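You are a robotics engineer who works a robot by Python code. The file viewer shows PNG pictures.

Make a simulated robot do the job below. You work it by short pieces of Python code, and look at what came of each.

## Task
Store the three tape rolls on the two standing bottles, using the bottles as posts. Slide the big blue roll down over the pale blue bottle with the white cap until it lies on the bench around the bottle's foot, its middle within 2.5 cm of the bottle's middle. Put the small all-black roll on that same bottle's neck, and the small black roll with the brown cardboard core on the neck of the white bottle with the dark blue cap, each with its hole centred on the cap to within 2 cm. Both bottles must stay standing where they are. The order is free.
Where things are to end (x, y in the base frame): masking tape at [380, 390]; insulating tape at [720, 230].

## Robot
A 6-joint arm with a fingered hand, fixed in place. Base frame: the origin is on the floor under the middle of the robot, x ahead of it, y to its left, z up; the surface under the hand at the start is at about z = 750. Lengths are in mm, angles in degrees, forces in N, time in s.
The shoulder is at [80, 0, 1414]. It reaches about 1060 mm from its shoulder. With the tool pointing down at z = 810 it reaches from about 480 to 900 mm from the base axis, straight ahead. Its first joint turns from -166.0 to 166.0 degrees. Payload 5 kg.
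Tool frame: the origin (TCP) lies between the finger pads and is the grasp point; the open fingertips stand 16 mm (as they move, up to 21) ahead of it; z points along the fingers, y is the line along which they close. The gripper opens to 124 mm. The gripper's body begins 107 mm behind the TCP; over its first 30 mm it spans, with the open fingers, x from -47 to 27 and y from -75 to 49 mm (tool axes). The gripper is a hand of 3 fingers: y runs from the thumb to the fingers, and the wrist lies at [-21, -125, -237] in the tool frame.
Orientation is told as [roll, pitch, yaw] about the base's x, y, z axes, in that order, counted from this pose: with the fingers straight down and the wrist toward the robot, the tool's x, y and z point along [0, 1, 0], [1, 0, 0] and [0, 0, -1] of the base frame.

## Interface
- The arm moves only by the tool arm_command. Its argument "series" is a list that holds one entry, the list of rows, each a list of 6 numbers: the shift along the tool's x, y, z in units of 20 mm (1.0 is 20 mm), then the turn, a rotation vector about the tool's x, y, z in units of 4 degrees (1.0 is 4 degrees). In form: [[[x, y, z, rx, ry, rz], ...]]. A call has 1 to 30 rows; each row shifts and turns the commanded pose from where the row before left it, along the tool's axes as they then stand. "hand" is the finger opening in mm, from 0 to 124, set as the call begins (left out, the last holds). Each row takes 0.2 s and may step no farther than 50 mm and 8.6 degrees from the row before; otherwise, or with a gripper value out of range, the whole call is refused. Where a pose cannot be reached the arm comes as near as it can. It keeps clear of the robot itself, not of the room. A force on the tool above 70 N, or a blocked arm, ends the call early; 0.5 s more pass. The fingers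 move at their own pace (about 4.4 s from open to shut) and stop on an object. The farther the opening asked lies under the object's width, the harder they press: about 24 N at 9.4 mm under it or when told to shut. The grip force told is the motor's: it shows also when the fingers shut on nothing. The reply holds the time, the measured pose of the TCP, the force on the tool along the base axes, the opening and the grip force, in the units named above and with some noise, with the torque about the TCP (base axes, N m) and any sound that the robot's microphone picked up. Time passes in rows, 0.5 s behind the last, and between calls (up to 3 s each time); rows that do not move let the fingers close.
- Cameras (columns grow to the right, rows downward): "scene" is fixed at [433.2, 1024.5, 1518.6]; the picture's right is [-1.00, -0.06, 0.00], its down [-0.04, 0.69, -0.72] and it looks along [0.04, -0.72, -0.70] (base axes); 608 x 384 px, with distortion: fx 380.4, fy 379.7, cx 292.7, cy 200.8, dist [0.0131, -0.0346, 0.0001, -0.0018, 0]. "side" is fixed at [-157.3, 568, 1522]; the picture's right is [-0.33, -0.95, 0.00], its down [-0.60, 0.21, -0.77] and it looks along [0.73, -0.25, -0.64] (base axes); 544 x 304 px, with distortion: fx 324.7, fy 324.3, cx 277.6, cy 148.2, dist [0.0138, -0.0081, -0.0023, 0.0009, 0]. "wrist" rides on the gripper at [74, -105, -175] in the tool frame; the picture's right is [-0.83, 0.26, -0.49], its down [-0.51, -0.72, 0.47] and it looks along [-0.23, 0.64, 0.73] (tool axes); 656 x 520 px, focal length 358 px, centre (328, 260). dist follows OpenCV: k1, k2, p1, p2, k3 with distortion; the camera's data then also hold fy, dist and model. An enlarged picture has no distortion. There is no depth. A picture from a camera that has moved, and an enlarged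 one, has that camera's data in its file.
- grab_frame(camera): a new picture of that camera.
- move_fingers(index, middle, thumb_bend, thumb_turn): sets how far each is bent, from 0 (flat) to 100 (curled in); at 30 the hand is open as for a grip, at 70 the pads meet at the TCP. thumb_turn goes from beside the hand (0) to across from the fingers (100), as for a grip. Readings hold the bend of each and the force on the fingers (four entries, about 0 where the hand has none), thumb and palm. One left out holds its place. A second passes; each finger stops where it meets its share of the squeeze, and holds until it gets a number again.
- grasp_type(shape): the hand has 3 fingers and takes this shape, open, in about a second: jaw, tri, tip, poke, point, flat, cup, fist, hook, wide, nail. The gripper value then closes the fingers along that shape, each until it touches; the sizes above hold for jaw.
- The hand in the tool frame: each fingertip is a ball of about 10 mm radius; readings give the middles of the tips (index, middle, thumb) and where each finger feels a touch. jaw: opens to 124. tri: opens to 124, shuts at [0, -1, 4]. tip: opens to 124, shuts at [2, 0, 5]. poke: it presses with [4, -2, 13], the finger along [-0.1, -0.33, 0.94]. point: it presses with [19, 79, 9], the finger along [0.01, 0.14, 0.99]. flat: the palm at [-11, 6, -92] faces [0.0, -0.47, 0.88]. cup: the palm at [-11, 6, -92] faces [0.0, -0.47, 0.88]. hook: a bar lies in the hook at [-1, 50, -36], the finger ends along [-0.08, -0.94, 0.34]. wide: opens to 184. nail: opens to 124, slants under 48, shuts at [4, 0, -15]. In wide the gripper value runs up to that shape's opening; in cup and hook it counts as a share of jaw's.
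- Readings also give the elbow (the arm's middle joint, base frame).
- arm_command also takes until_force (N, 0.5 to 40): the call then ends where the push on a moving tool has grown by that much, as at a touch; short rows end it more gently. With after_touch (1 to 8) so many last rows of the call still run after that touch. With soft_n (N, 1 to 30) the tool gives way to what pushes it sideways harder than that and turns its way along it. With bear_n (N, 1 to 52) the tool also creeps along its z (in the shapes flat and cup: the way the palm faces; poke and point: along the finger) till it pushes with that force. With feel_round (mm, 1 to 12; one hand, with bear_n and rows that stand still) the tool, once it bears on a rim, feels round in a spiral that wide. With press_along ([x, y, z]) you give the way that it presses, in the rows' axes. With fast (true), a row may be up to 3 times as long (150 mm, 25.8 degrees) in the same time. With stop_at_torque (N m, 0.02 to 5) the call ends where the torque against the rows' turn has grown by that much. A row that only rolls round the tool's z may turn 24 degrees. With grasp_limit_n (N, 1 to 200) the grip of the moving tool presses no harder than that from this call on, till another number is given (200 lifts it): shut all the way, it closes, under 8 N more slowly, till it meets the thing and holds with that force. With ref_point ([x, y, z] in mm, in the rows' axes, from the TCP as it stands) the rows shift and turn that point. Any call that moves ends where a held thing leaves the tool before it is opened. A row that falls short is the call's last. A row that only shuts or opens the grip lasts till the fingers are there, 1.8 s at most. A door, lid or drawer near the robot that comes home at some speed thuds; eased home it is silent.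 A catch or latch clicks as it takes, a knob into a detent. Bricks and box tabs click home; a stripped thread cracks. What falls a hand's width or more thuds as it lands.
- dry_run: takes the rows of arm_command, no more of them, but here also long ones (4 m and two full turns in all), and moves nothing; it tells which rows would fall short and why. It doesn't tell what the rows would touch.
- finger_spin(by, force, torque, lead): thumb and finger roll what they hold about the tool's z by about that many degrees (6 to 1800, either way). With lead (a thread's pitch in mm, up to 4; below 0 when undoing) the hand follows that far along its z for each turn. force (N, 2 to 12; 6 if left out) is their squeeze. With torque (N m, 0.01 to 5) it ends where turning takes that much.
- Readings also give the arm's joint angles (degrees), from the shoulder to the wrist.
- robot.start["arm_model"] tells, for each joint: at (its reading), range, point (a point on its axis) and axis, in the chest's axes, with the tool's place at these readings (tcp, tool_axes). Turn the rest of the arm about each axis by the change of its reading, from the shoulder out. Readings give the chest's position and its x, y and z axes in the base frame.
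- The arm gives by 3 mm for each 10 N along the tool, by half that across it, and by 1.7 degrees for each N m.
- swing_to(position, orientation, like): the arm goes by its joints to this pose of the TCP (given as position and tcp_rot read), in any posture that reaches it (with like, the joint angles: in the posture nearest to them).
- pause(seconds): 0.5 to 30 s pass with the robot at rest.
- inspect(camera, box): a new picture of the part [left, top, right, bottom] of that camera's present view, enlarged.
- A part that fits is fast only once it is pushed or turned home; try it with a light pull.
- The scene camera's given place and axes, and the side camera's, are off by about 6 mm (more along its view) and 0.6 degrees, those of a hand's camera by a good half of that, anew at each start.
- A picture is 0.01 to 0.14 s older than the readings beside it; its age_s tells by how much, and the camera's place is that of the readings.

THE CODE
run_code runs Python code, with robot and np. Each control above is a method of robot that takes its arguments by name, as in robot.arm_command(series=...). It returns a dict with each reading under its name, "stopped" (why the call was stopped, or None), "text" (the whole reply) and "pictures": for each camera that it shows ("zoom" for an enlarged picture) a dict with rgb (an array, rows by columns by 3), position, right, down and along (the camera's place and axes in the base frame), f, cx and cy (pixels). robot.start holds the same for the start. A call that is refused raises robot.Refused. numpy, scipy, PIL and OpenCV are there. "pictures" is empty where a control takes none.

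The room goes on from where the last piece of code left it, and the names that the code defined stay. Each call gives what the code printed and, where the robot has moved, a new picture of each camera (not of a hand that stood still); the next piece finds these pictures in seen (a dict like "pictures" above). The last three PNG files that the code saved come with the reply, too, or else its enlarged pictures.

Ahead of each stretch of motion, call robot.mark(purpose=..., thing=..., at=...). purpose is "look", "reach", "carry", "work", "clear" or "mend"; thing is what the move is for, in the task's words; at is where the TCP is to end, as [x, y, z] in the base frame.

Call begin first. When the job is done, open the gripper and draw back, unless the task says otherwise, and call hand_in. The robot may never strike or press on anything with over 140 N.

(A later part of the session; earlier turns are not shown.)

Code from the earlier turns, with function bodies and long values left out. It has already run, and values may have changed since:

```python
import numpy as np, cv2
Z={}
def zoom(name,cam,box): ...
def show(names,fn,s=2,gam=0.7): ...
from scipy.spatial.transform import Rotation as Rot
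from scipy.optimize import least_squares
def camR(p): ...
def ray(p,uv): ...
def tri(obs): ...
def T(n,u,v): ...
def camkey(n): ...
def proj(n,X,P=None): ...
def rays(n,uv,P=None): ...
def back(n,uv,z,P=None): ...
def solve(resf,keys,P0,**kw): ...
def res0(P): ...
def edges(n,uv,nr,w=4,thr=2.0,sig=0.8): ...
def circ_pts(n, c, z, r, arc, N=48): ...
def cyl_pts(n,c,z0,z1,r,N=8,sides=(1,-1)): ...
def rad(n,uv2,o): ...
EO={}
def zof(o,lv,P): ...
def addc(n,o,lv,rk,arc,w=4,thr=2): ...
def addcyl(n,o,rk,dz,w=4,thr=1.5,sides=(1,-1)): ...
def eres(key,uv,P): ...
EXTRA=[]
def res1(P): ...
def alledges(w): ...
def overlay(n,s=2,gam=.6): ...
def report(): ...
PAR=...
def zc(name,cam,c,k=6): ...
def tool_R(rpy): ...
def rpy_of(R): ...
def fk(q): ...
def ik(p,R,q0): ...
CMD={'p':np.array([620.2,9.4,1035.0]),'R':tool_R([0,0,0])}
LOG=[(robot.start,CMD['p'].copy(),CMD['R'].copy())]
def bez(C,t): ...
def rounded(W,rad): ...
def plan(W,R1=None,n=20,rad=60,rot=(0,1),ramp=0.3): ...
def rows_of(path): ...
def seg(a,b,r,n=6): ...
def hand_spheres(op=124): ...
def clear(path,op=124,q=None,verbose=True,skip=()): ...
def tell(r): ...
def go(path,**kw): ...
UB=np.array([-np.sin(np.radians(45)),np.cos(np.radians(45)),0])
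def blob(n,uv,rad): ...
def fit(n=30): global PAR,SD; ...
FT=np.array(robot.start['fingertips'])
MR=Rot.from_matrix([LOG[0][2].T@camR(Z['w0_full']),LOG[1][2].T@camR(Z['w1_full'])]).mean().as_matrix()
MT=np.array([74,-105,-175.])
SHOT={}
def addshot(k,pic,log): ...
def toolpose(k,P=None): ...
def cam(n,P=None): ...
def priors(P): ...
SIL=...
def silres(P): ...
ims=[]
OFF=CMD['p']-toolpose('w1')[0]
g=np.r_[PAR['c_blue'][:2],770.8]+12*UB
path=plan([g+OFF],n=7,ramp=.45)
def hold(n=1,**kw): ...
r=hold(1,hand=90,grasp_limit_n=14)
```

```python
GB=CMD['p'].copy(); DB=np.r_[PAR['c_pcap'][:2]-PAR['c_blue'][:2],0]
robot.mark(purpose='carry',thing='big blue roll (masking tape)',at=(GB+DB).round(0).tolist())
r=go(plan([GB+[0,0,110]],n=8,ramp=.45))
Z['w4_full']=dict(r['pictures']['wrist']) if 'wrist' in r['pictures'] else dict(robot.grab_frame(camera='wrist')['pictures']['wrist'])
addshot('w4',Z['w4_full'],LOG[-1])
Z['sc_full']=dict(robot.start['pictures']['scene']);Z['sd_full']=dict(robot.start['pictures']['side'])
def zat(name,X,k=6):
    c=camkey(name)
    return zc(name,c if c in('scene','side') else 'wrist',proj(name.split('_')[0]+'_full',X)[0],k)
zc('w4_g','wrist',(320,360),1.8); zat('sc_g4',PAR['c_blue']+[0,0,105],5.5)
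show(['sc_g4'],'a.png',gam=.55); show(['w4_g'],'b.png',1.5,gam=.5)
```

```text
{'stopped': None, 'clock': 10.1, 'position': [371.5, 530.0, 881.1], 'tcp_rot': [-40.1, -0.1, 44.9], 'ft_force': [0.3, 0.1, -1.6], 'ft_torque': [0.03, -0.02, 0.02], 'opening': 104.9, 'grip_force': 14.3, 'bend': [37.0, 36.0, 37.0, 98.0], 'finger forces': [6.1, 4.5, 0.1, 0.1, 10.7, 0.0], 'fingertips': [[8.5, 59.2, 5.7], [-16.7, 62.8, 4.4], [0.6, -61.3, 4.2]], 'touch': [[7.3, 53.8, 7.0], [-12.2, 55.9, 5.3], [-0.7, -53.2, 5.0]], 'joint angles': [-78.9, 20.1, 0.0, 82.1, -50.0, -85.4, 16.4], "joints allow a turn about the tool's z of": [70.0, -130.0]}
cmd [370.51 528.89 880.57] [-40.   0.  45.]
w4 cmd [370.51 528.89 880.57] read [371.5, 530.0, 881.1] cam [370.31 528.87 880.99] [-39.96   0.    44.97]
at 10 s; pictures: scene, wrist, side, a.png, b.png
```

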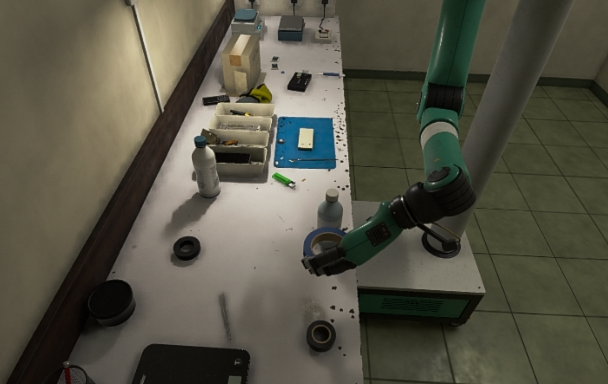

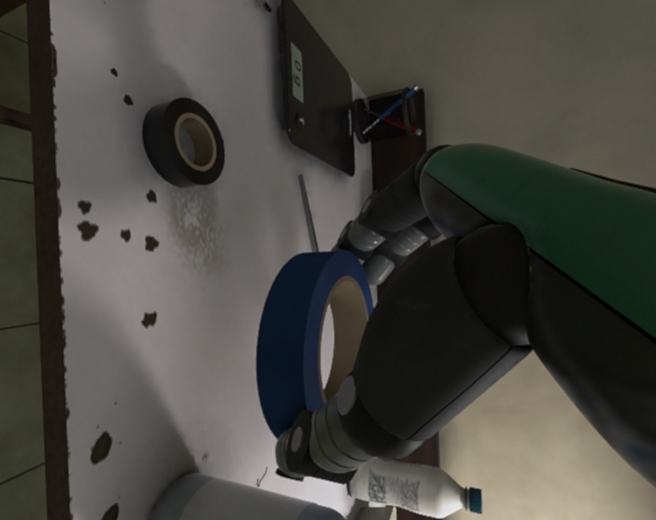

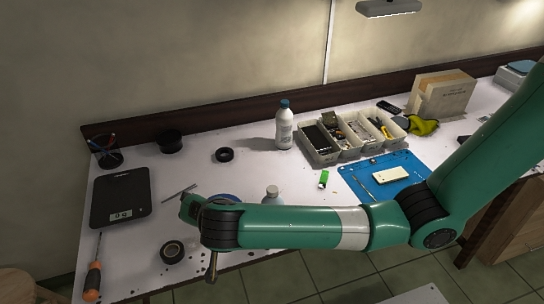

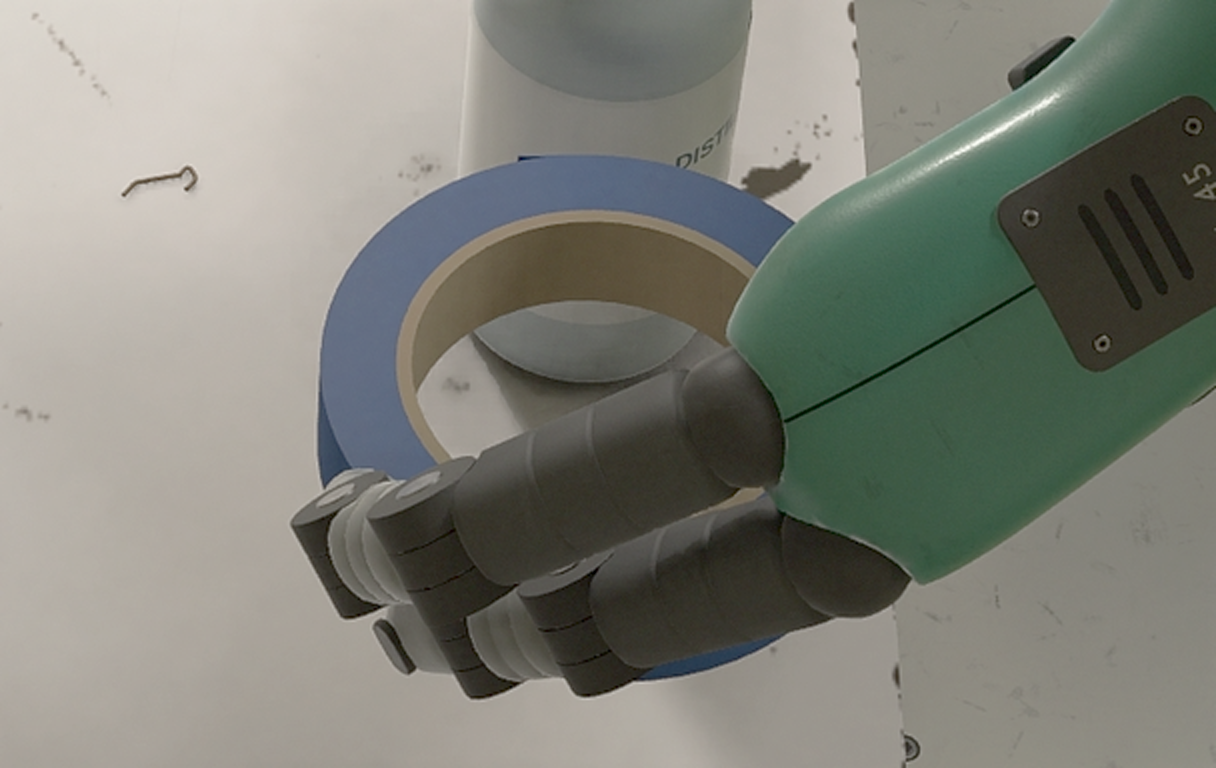

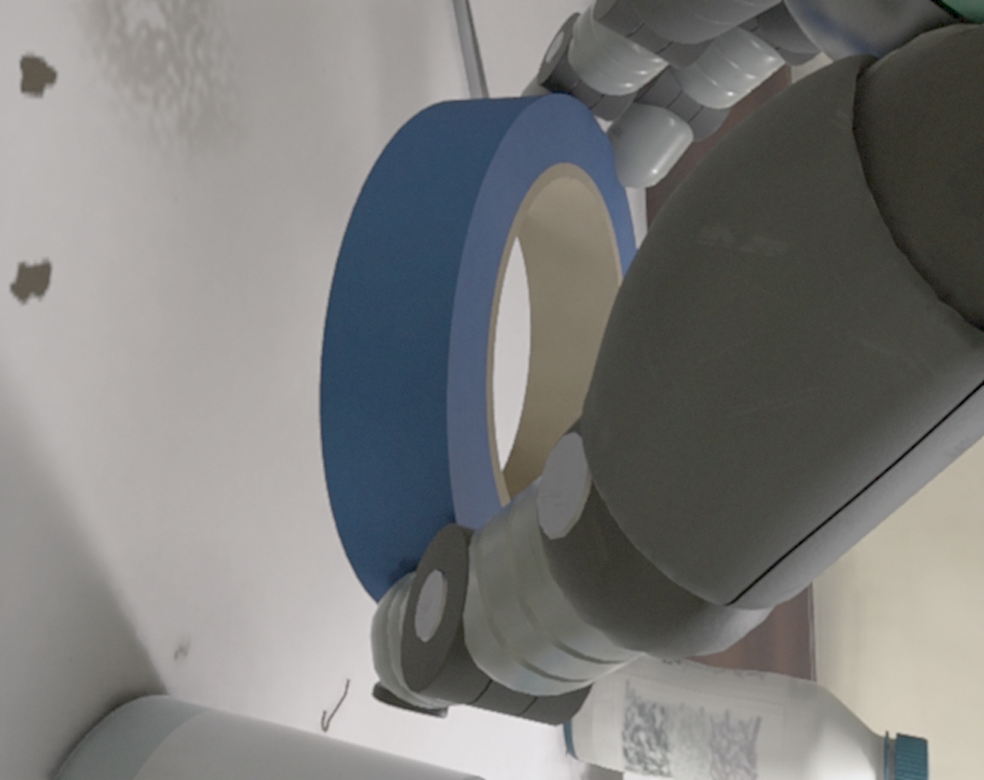

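```python
zc('w4_wb','wrist',(470,490),6); zc('w4_core','wrist',(170,160),2.3)
top=GB+DB; top[2]=952
path=plan([np.r_[GB[:2],972],np.r_[top[:2],972],top],n=12,rad=[60,30],ramp=.35); clear(path,op=106)
r=go(path)
def shot(k):
    Z[k+'_full']=dict(robot.grab_frame(camera='wrist')['pictures']['wrist']); addshot(k,Z[k+'_full'],LOG[-1])
shot('w5')
zc('w5_g','wrist',(290,360),1.8); zat('w5_cap',PAR['c_pcap']-[0,0,10],4); zat('sc_g5',PAR['c_pcap']+[0,0,10],5.5); zat('sd_g5',PAR['c_pcap']+[0,0,20],5)
show(['sc_g5','sd_g5'],'a.png',gam=.55); show(['w5_g'],'b.png',1.5,gam=.5)
```

```text
[[371. 529. 885.  59. 402. 114.   0. -79.  20.  83. -50. -86.  16.]
 [371. 529. 897.  60. 402. 126.   0. -79.  20.  84. -50. -87.  15.]
 [371. 529. 916.  66. 403. 145.   0. -79.  21.  87. -50. -89.  12.]
 [370. 525. 939.  74. 402. 168.   0. -79.  21.  90. -50. -91.  10.]
 [370. 512. 958.  69. 396. 187.   0. -79.  20.  94. -50. -93.   7.]
 [369. 492. 969.  60. 383. 198.   0. -78.  18.  99. -50. -95.   4.]
 [369. 468. 972.  51. 368. 201.   0. -78.  15. 104. -50. -96.   3.]
 [368. 445. 972.  45. 354. 201.   0. -77.  12. 108. -49. -96.   2.]
 [367. 422. 972.  47. 340. 201.   0. -77.   9. 112. -49. -96.   1.]
 [367. 404. 967.  48. 329. 195.   0. -76.   7. 114. -49. -96.   0.]
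 [366. 397. 956.  45. 324. 185.   0. -76.   5. 114. -49. -95.   1.]
 [366. 397. 952.  43. 323. 181.   0. -76.   5. 114. -49. -94.   2.]]
max step 23.578930090514053 3.8444922395061225e-15 min clear pale/white/bench [ 42.56 322.9  113.69] ik 9.564116721193298e-12
{'stopped': None, 'clock': 13.0, 'position': [365.5, 398.7, 951.4], 'tcp_rot': [-40.1, -0.1, 45.0], 'ft_force': [0.3, -0.4, -0.3], 'ft_torque': [0.03, 0.03, -0.03], 'opening': 107.6, 'grip_force': 14.4, 'bend': [37.0, 35.0, 36.0, 99.0], 'finger forces': [6.3, 4.8, 0.0, 0.0, 10.4, 0.1], 'fingertips': [[8.6, 59.8, 6.2], [-14.9, 63.7, 5.2], [0.6, -61.3, 4.2]], 'touch': [[7.6, 53.8, 6.9], [-11.6, 56.2, 6.0], [-1.3, -52.8, 5.9]], 'joint angles': [-76.1, 5.4, 0.0, 113.6, -49.0, -94.4, 1.9], "joints allow a turn about the tool's z of": [60.0, -60.0]}
cmd [366.44 397.   952.  ] [-40.   0.  45.]
w5 cmd [366.44 397.   952.  ] read [365.5, 398.7, 951.4] cam [365.87 398.19 952.79] [-40.03  -0.05  45.01]
at 13 s; pictures: scene, wrist, side, a.png, b.png
```

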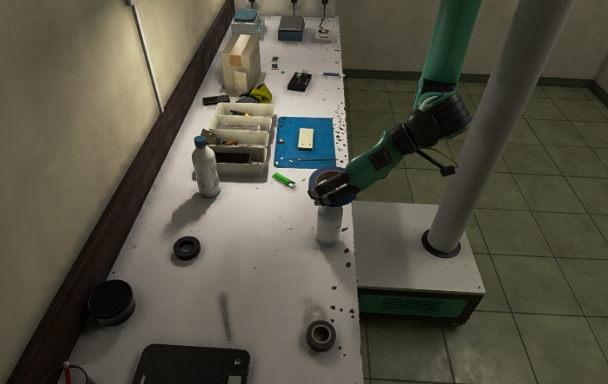

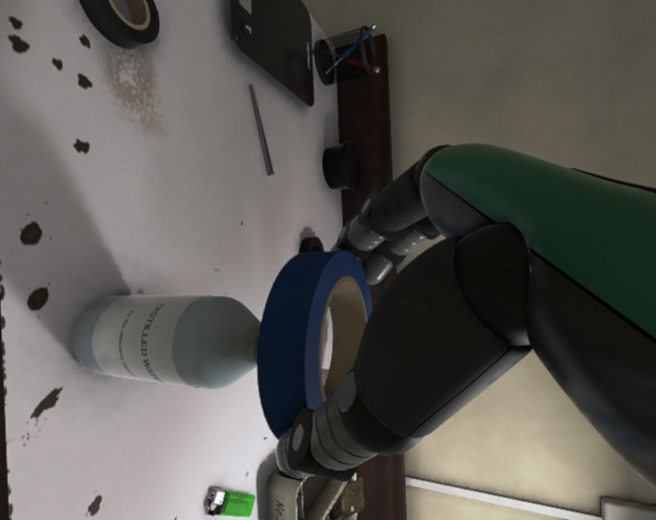

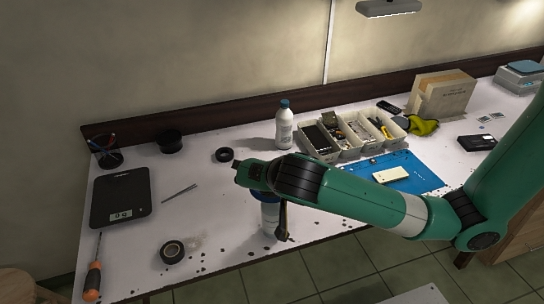

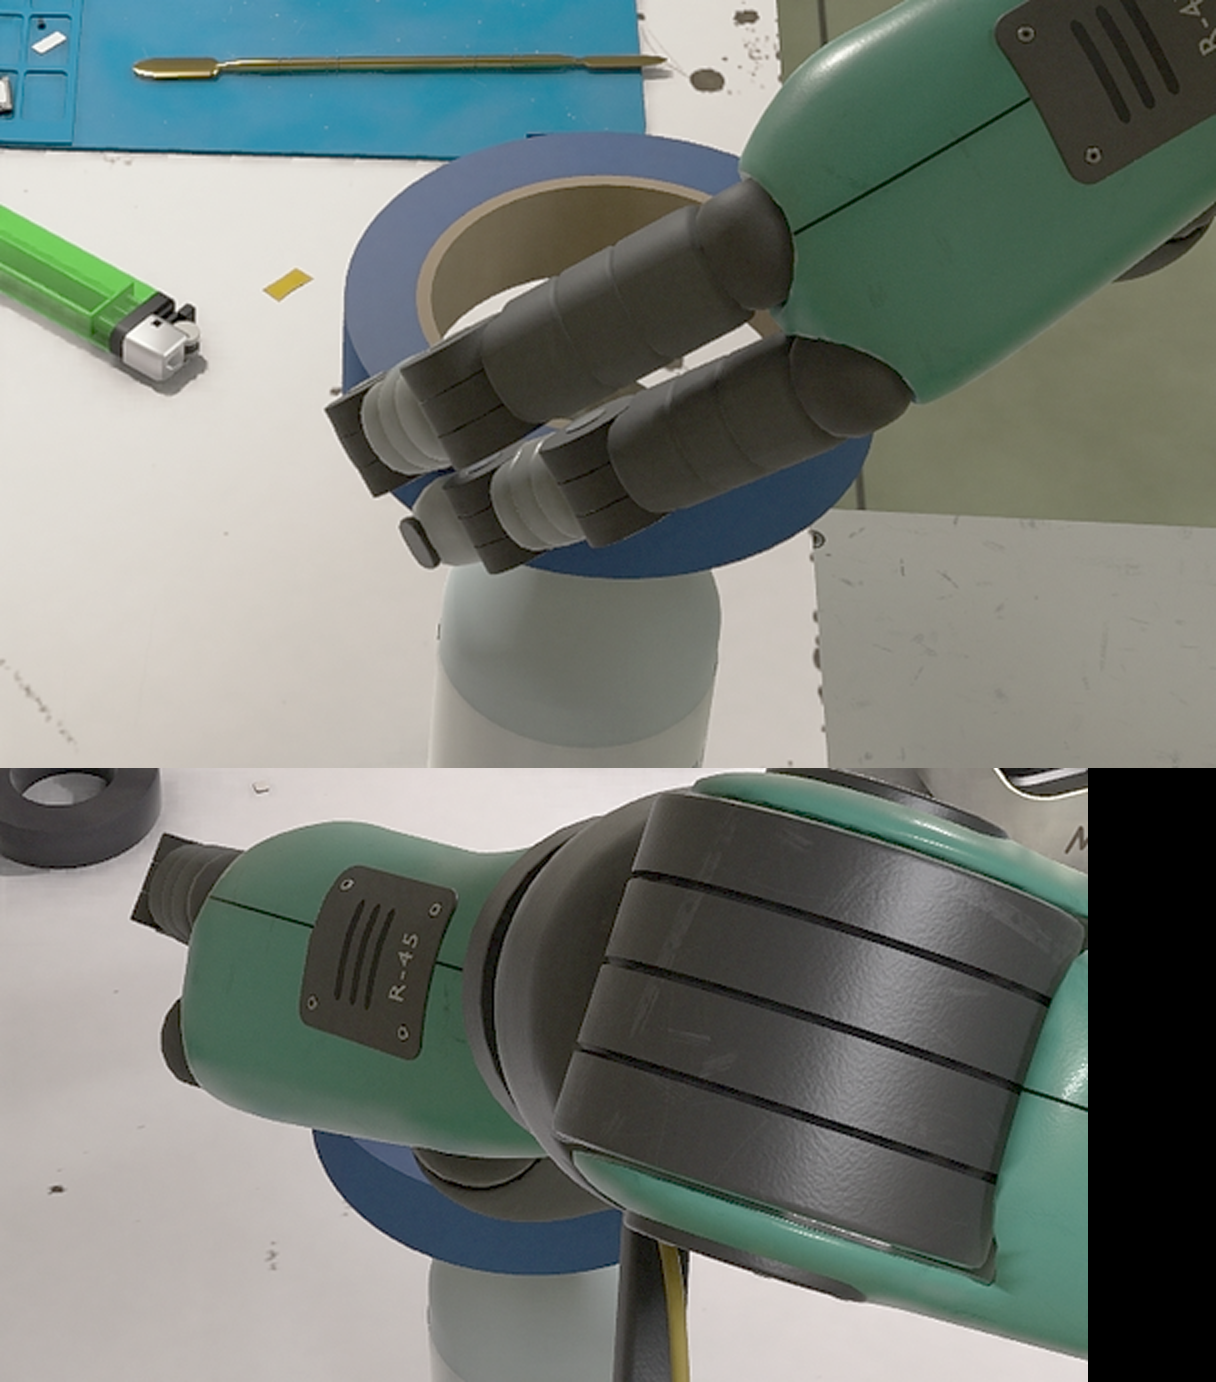

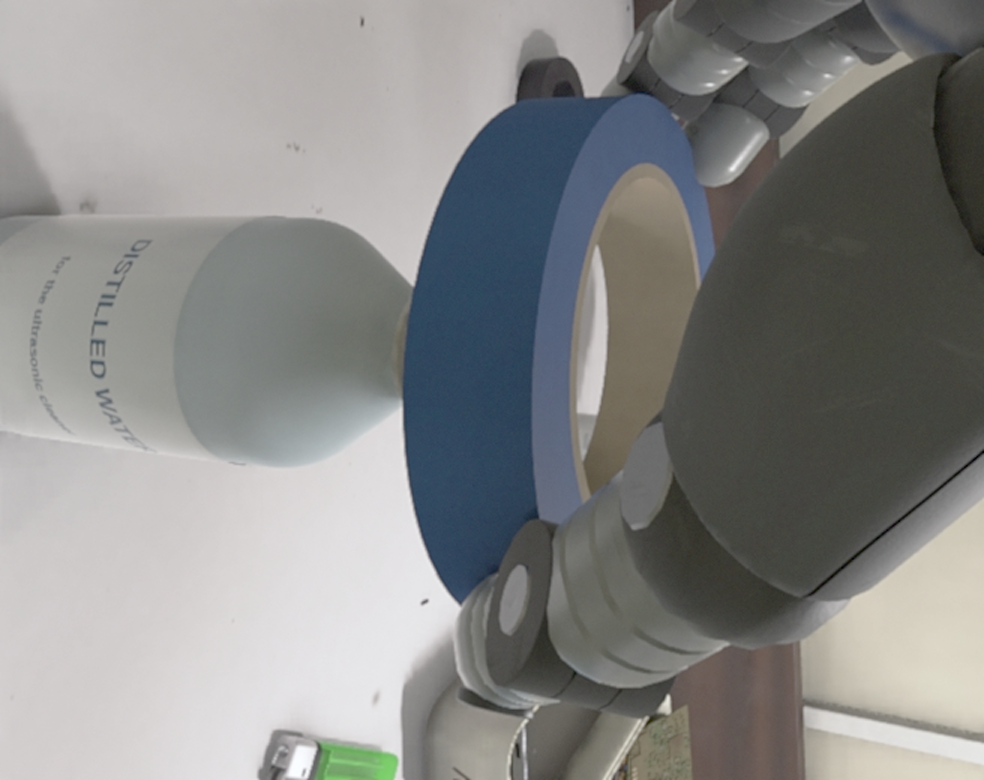

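```python
def fitroll(o,c0,specs,ws=(6,3,2),tilt0=(0,0)):
    h=PAR['c_'+o][2]-PAR['bench'][0]; x=np.r_[c0,tilt0].astype(float)
    def frame(x): return Rot.from_rotvec(np.radians([x[3],x[4],0])).as_matrix()
    def res(x,E):
        R=frame(x);out=[]
        for (n,lv,rk,arc),uv in E:
            t,d=rays(n,uv); t=(t-x[:3])@R; d=d@R; z=0 if lv=='top' else -h
            X=t+d*((z-t[2])/d[:,2])[:,None]; r=PAR[f'r_{o}_{rk}'][0]
            a=np.arctan2(X[:,1],X[:,0]); f=lambda a:proj(n,np.c_[r*np.cos(a),r*np.sin(a),np.full(len(a),z)]@R.T+x[:3])
            u=f(a);tg=f(a+1e-3)-u;tg/=np.linalg.norm(tg,axis=1)[:,None]
            out.append((uv-u)[:,0]*tg[:,1]-(uv-u)[:,1]*tg[:,0])
        return out
    for w in ws:
        E=[];R=frame(x)
        for sp in specs:
            n,lv,rk,arc=sp; t,_=cam(n); a=np.arctan2(t[1]-x[1],t[0]-x[0])+np.radians(np.arange(arc[0],arc[1],5.)); r=PAR[f'r_{o}_{rk}'][0]
            f=lambda a:proj(n,np.c_[r*np.cos(a),r*np.sin(a),np.full(len(a),0 if lv=='top' else -h)]@R.T+x[:3])
            u=f(a);tg=f(a+1e-3)-u;tg/=np.linalg.norm(tg,axis=1)[:,None]
            e=edges(n,u,np.c_[tg[:,1],-tg[:,0]],w if rk=='o' or o=='blk' else min(w,3),1.2)
            if len(e): E.append((sp,e))
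        s=least_squares(lambda x:np.concatenate(res(x,E)),x,loss='cauchy',f_scale=w/3);x=s.x
    ims={}
    for (sp,uv),e in zip(E,res(x,E)):
        im=ims.setdefault(sp[0],overlay(sp[0],2,.5))
        for p,ee in zip(uv,e): cv2.circle(im,(int(p[0]*2),int(p[1]*2)),2,(0,255,0) if abs(ee)<1 else (255,0,0),-1)
    print(o,'top centre, tilt',x,'median px',np.median(np.abs(s.fun)).round(2),len(s.fun))
    return x,ims
c0=PAR['c_blue']+CMD['p']-GB
sp_f=[('sc_g5','top','o',(150,270)),('sc_g5','top','m',(150,290)),('sc_g5','top','i',(150,290)),('sc_g5','bot','o',(-10,80)),('sd_g5','bot','o',(-70,15))]
sp_w=[('w5_g','bot','o',(-70,35)),('w5_g','top','o',(-90,25)),('w5_g','top','m',(-150,30)),('w5_g','top','i',(-60,30))]
x,ims=fitroll('blue',c0,sp_f); x2,ims2=fitroll('blue',c0,sp_w); print('pred',c0,'bottle',PAR['c_pcap'])
show(list(ims.values()),'a.png',1,1)
zc('w5_pb','wrist',(165,342),2.8)
addcyl('w5_pb','pcap','b',(-150,-60),8,1.0); k=('w5_pb','pcap','cyl','b',(-150,-60)); print(eres(k,EO[k],PAR))
show([overlay('w5_pb')],'b.png',1,1)
clear(plan([np.r_[CMD['p'][:2],771]],n=14),op=106)
```

```text
blue top centre, tilt [374.32 390.89 955.72   0.54   1.17] median px 0.04 115
blue top centre, tilt [375.31 390.39 955.9    0.59   0.94] median px 0.16 98
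pred [373.88 389.19 955.83] bottle [373.88 389.19 921.09]
[ 3.02  3.76  3.95  4.13  2.03  3.97  3.15  0.48 -1.86 -0.3  -0.6  -4.1  -3.45 -2.82 -1.93 -3.79]
[[366. 397. 949.  41. 322. 178.   0. -76.   5. 114. -49. -94.   2.]
 [366. 397. 940.  38. 321. 169.   0. -76.   5. 113. -49. -93.   3.]
 [366. 397. 927.  36. 319. 156.   0. -76.   4. 111. -49. -92.   5.]
 [366. 397. 911.  28. 318. 140.   0. -76.   3. 109. -49. -90.   7.]
 [366. 397. 894.  21. 318. 123.   0. -76.   3. 107. -49. -88.   9.]
 [366. 397. 878.  18. 318. 107.   0. -76.   2. 105. -49. -87.  10.]
 [366. 397. 862.  18. 318.  90.   0. -76.   2. 103. -49. -85.  12.]
 [366. 397. 845.  17. 318.  74.   0. -76.   1. 101. -49. -83.  14.]
 [366. 397. 829.  17. 318.  57.   0. -76.   1.  99. -49. -82.  16.]
 [366. 397. 812.  17. 318.  41.   0. -76.   1.  96. -50. -80.  18.]
 [366. 397. 796.  14. 318.  25.   0. -76.   1.  94. -50. -79.  20.]
 [366. 397. 783.  10. 318.  12.   0. -76.   1.  92. -50. -77.  22.]
 [366. 397. 774.  10. 318.   3.   0. -76.   1.  90. -50. -76.  23.]
 [366. 397. 771.  10. 318.  -0.   0. -76.   1.  90. -51. -76.  23.]]
max step 16.489120773166977 1.5902773407317584e-15 min clear pale/white/bench [  9.84 317.86  -0.26] ik 1.0557254969768207e-11
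at 13 s; pictures: a.png, b.png
```

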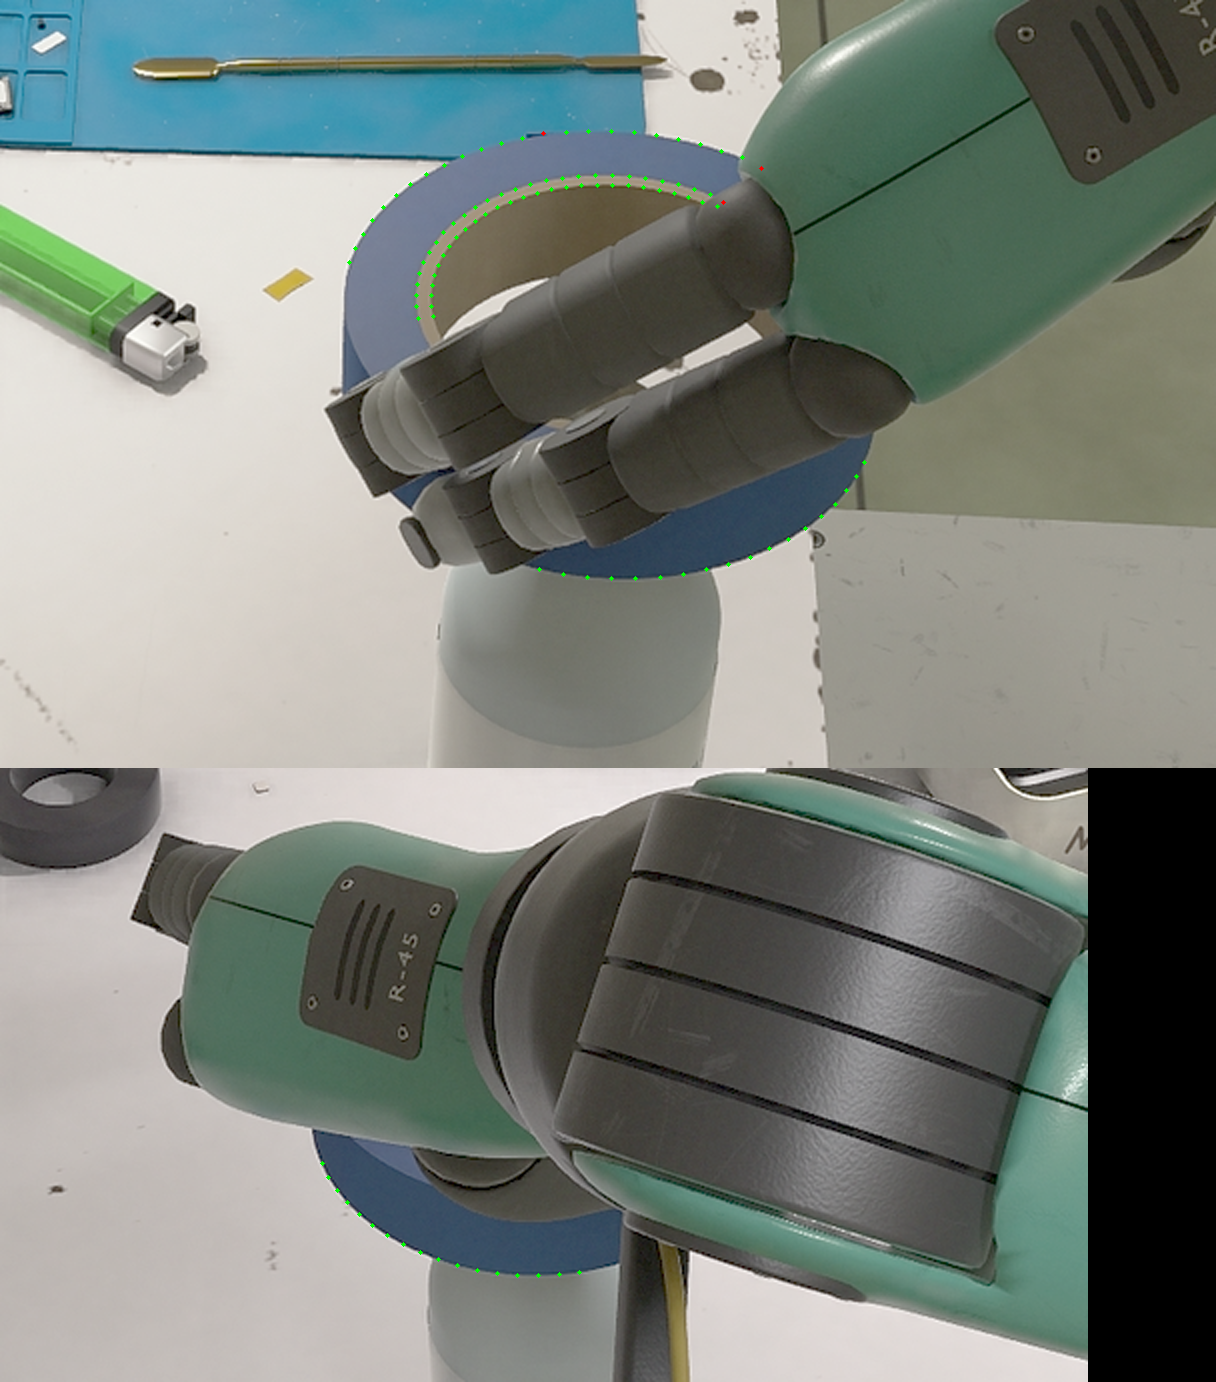

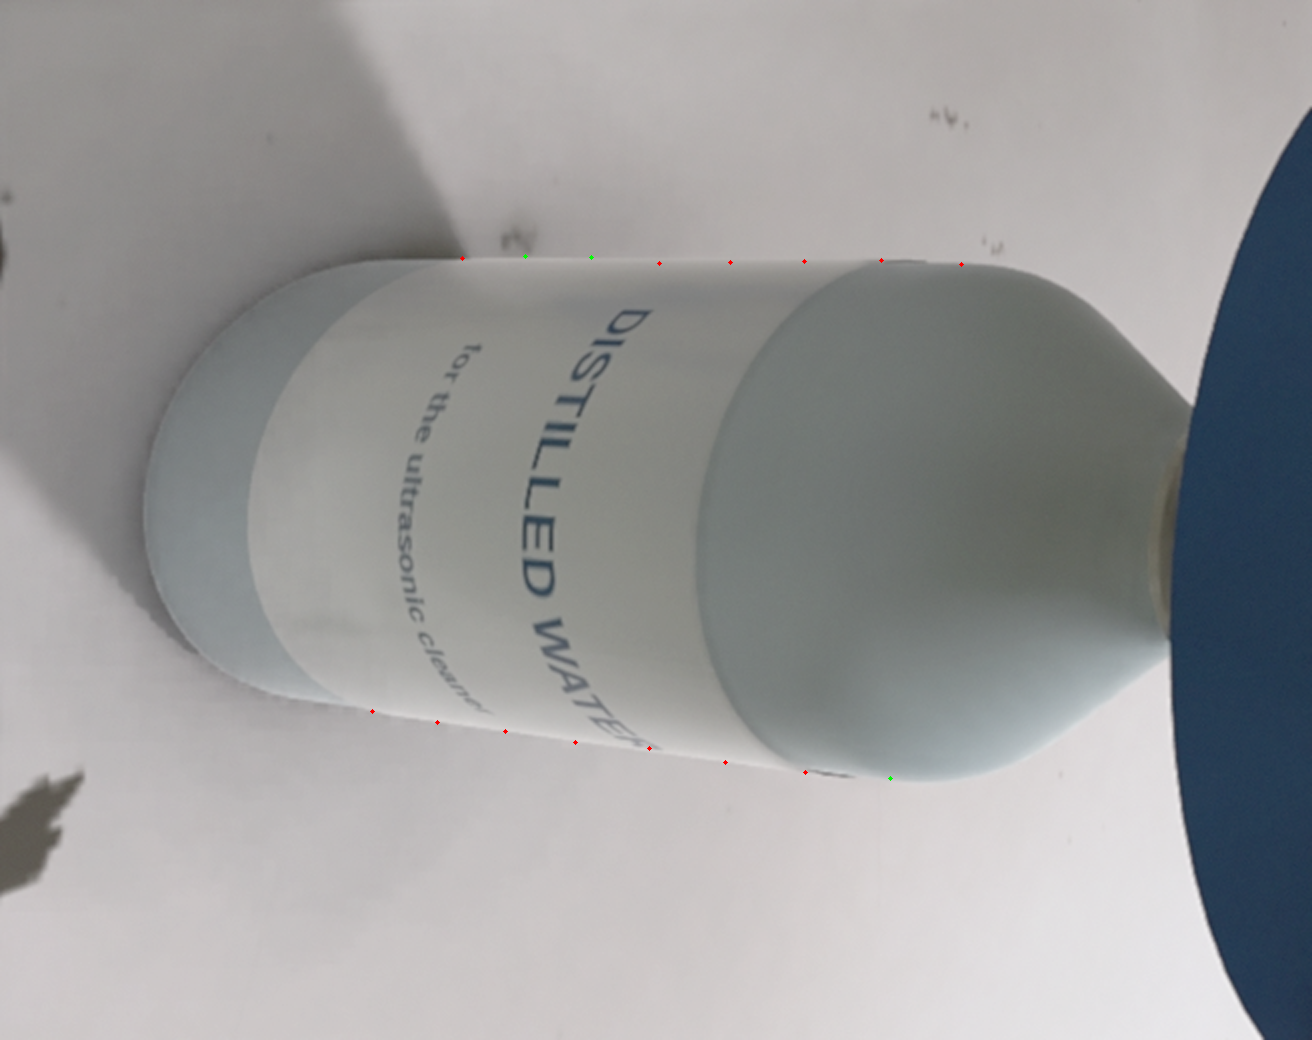

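```python
xy=CMD['p'][:2]+[-0.8,-1.2]
robot.mark(purpose='carry',thing='big blue roll (masking tape)',at=[round(xy[0]),round(xy[1]),771])
r=go(plan([np.r_[xy,915],np.r_[xy,805]],n=13,rad=20,ramp=.3))
shot('w6')
zat('sc_g6',PAR['c_pcap']-[0,0,85],4.5); zat('sd_g6',PAR['c_pcap']-[0,0,50],4.5)
show(['sc_g6','sd_g6'],'a.png',gam=.65)
```

```text
{'stopped': None, 'clock': 16.0, 'position': [365.5, 395.5, 806.0], 'tcp_rot': [-40.1, -0.1, 45.0], 'ft_force': [0.0, -0.3, -0.7], 'ft_torque': [-0.02, -0.03, 0.0], 'opening': 105.7, 'grip_force': 14.2, 'bend': [37.0, 36.0, 37.0, 98.0], 'finger forces': [5.9, 4.8, 0.0, 0.0, 10.3, 0.1], 'fingertips': [[8.6, 59.8, 6.2], [-14.9, 63.7, 5.2], [0.6, -61.3, 4.2]], 'touch': [[6.9, 52.7, 6.8], [-12.2, 55.6, 6.4], [-0.7, -52.9, 5.4]], 'joint angles': [-76.1, 1.0, 0.0, 95.5, -49.9, -79.6, 19.0], "joints allow a turn about the tool's z of": [80.0, -120.0]}
cmd [365.64 395.8  805.  ] [-40.   0.  45.]
w6 cmd [365.64 395.8  805.  ] read [365.5, 395.5, 806.0] cam [364.74 395.85 804.82] [-40.14  -0.06  44.94]
at 16 s; pictures: scene, wrist, side, a.png
```

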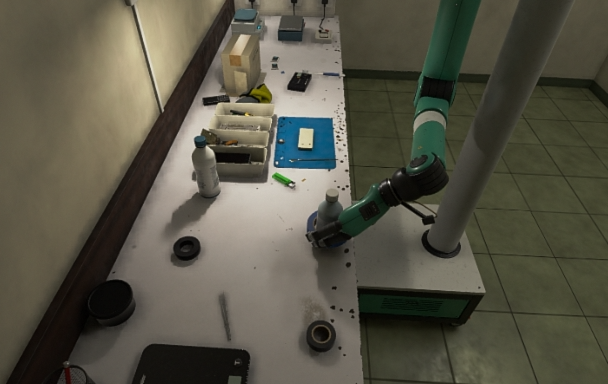

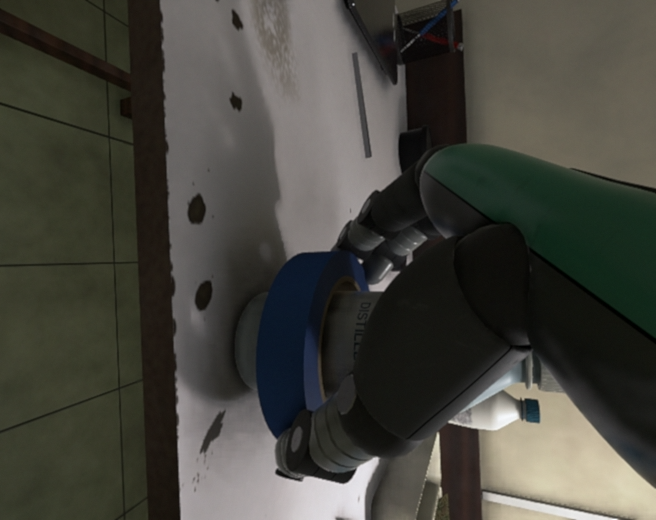

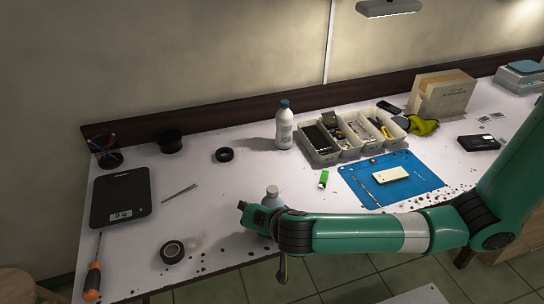

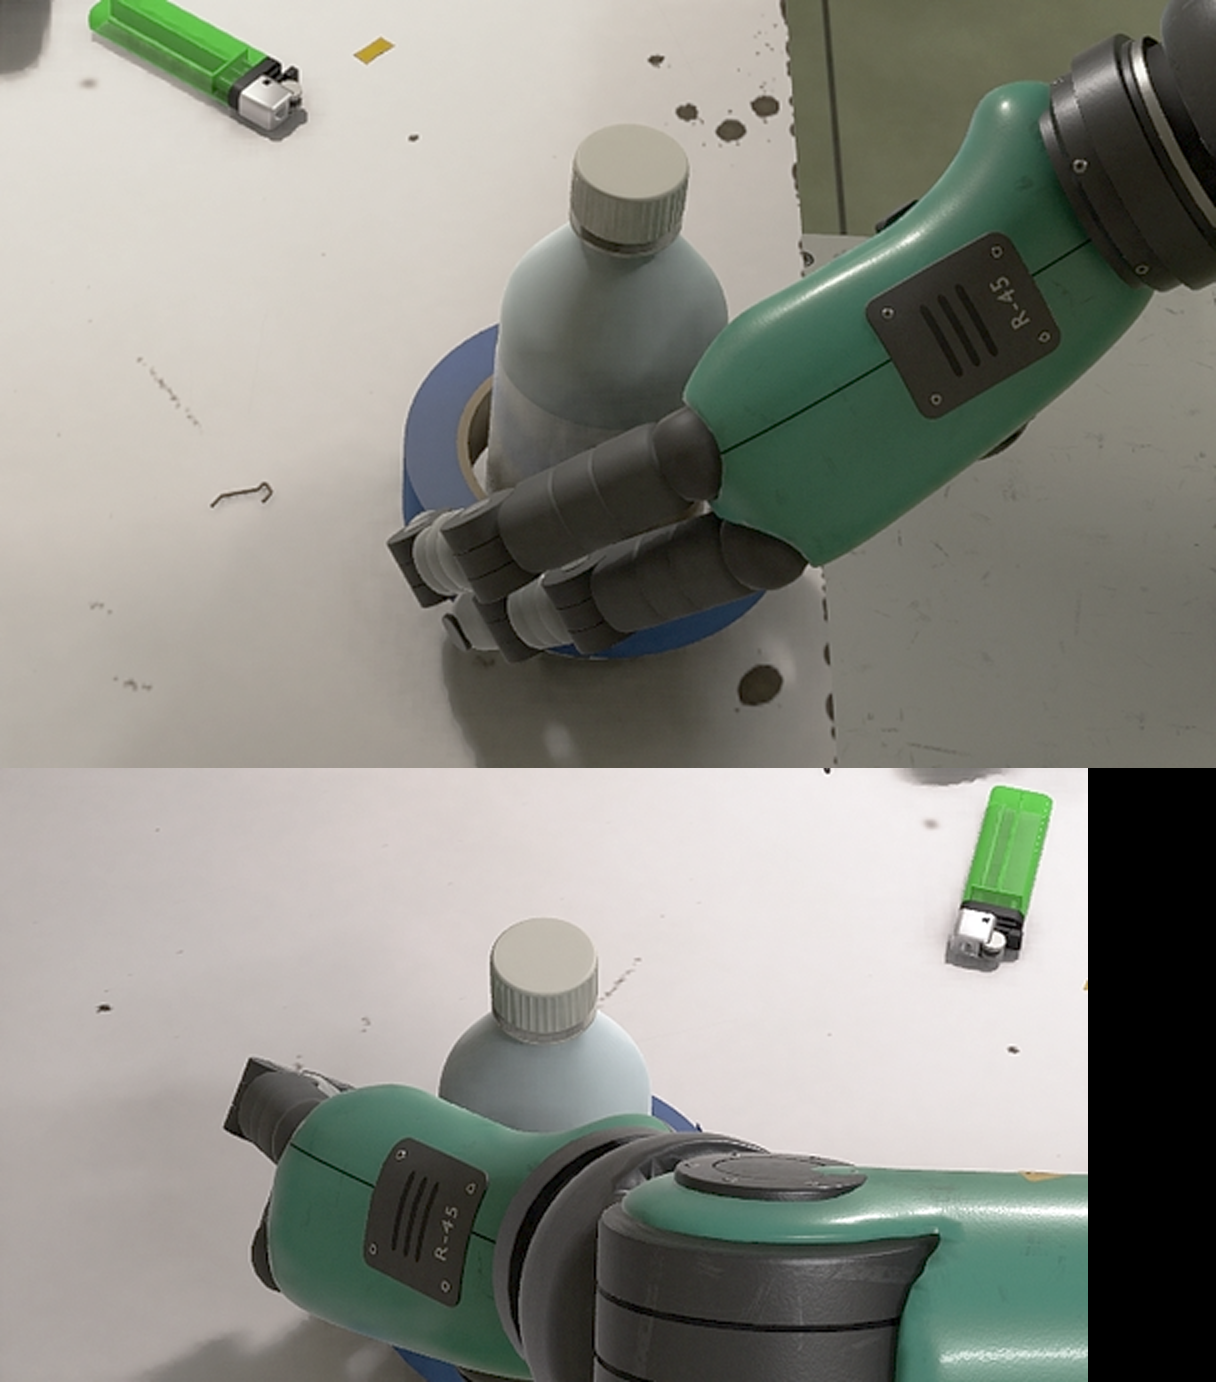

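```python
r=go(plan([np.r_[xy,GB[2]+0.2]],n=9,ramp=.3),until_force=4)
zat('sc_g7',PAR['c_pcap']-[0,0,95],4.2); zat('sd_g7',PAR['c_pcap']-[0,0,50],4.5)
show(['sc_g7','sd_g7'],'a.png',gam=.65)
```

```text
{'stopped': None, 'clock': 18.3, 'position': [365.6, 395.9, 770.8], 'tcp_rot': [-40.1, -0.1, 45.0], 'ft_force': [0.8, -0.2, -0.6], 'ft_torque': [0.0, -0.01, 0.03], 'opening': 105.7, 'grip_force': 13.7, 'bend': [37.0, 36.0, 37.0, 98.0], 'finger forces': [5.9, 4.8, 0.0, 0.0, 10.3, 0.0], 'fingertips': [[8.6, 59.8, 6.2], [-14.9, 63.7, 5.2], [0.6, -61.3, 4.2]], 'touch': [[7.0, 52.6, 6.7], [-13.0, 55.8, 5.7], [-0.4, -52.2, 4.5]], 'joint angles': [-76.0, 1.2, 0.0, 89.8, -50.8, -76.1, 23.2], "joints allow a turn about the tool's z of": [90.0, -160.0]}
cmd [365.64 395.8  770.77] [-40.   0.  45.]
at 18 s; pictures: scene, wrist, side, a.png
```

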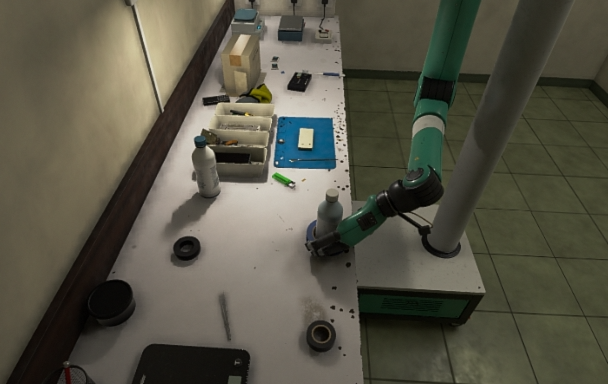

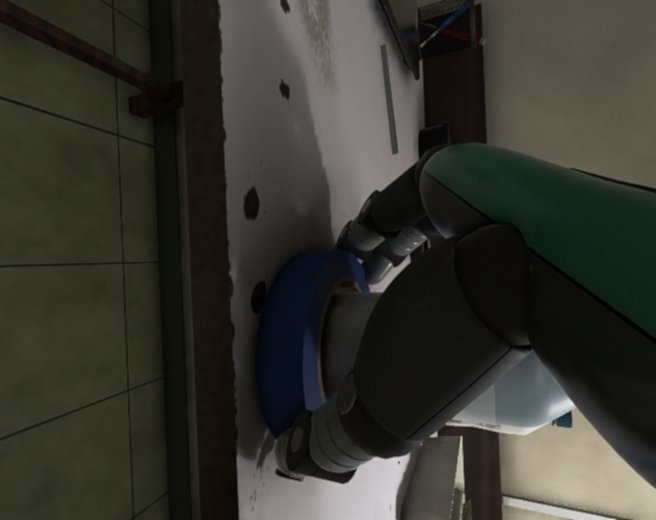

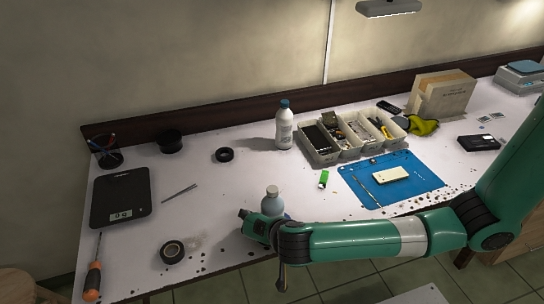

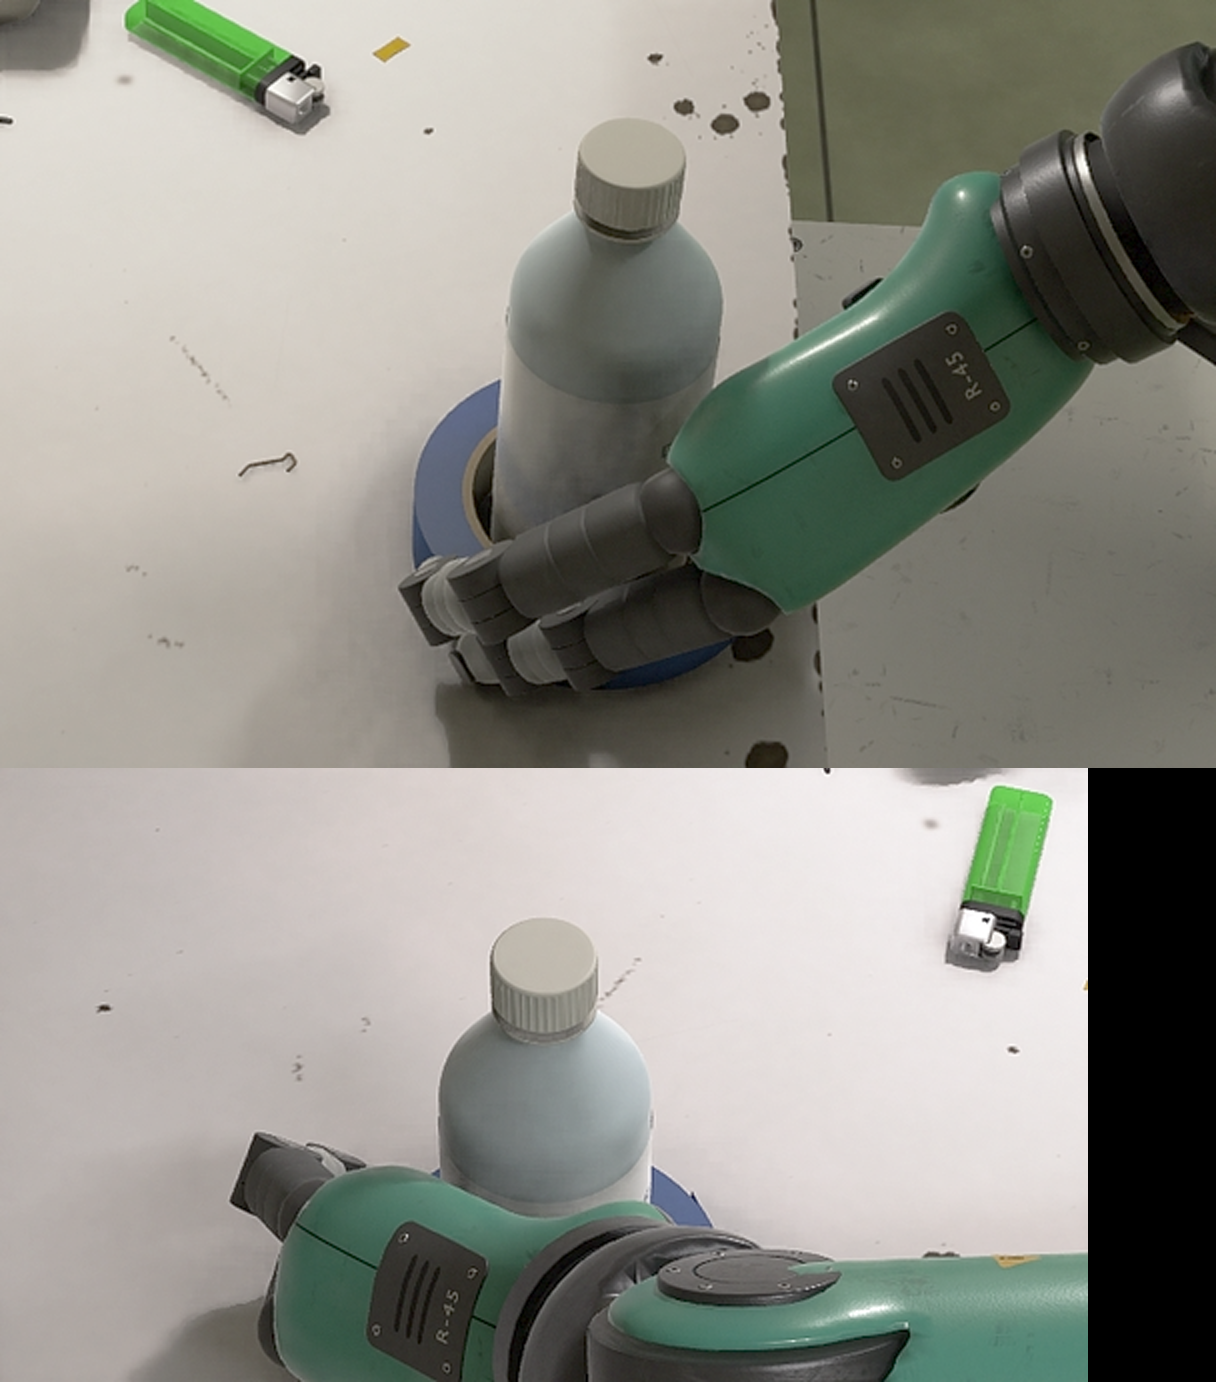

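```python
back1=CMD['p']+70*UB+[0,0,65]
robot.mark(purpose='clear',thing='big blue roll (masking tape)',at=back1.round(0).tolist())
r=hold(1,hand=124)
if r['opening']>120:
    path=plan([back1],n=7,ramp=.45); clear(path,verbose=False)
    r=go(path)
RC=tool_R([0,0,45])
pre=np.r_[PAR['c_core'][:2],812]+2*RC[:,0]
path=plan([pre+[0,0,40],pre],RC,n=13,rad=50,rot=(0.05,.9),ramp=.35); clear(path,op=110)
```

```text
{'stopped': None, 'clock': 19.5, 'position': [365.6, 395.9, 770.6], 'tcp_rot': [-40.1, -0.1, 45.0], 'ft_force': [-0.7, 1.2, -0.2], 'mean force': [0.11, -0.23, -0.27], 'ft_torque': [-0.01, 0.03, 0.01], 'opening': 117.7, 'grip_force': 0.1, 'bend': [31.0, 30.0, 33.0, 97.0], 'finger forces': [0.1, 0.0, 0.0, 0.1, 0.0, 0.1], 'fingertips': [[9.1, 70.4, 3.9], [-15.7, 70.6, 5.2], [-0.2, -72.1, 1.8]], 'joint angles': [-76.0, 1.2, 0.0, 89.8, -50.8, -76.1, 23.3], "joints allow a turn about the tool's z of": [90.0, -160.0]}
cmd [365.64 395.8  770.77] [-40.   0.  45.]
[[366. 401. 772.  14. 320.   1.   0. -76.   2.  89. -51. -76.  23.]
 [367. 415. 777.  11. 328.   6.   0. -76.   4.  88. -50. -77.  23.]
 [369. 438. 783.   5. 340.  13.   0. -76.   6.  87. -48. -76.  23.]
 [371. 465. 792.  11. 356.  21.   0. -75.   9.  86. -44. -76.  22.]
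 [373. 494. 801.  29. 375.  31.   0. -73.  11.  86. -39. -75.  22.]
 [376. 524. 809.  53. 395.  40.   0. -72.  14.  85. -34. -73.  22.]
 [378. 553. 818.  80. 416.  50.   0. -70.  17.  83. -28. -72.  22.]
 [380. 583. 827. 108. 434.  59.   0. -69.  20.  81. -23. -70.  22.]
 [382. 612. 836. 128. 444.  69.   0. -68.  23.  78. -19. -68.  23.]
 [385. 640. 841. 129. 447.  74.   0. -67.  26.  74. -15. -66.  24.]
 [386. 660. 832. 127. 448.  64.   0. -67.  29.  68. -15. -62.  25.]
 [386. 664. 817. 121. 446.  50.   0. -67.  29.  64. -15. -60.  26.]
 [386. 665. 812. 118. 445.  45.   0. -67.  29.  63. -16. -59.  26.]]
max step 30.746304684977165 6.019684994830831 min clear pale/white/bench [  4.8  320.35   1.46] ik 2.6539376400937084e-11
at 20 s; pictures: scene, wrist, side
```

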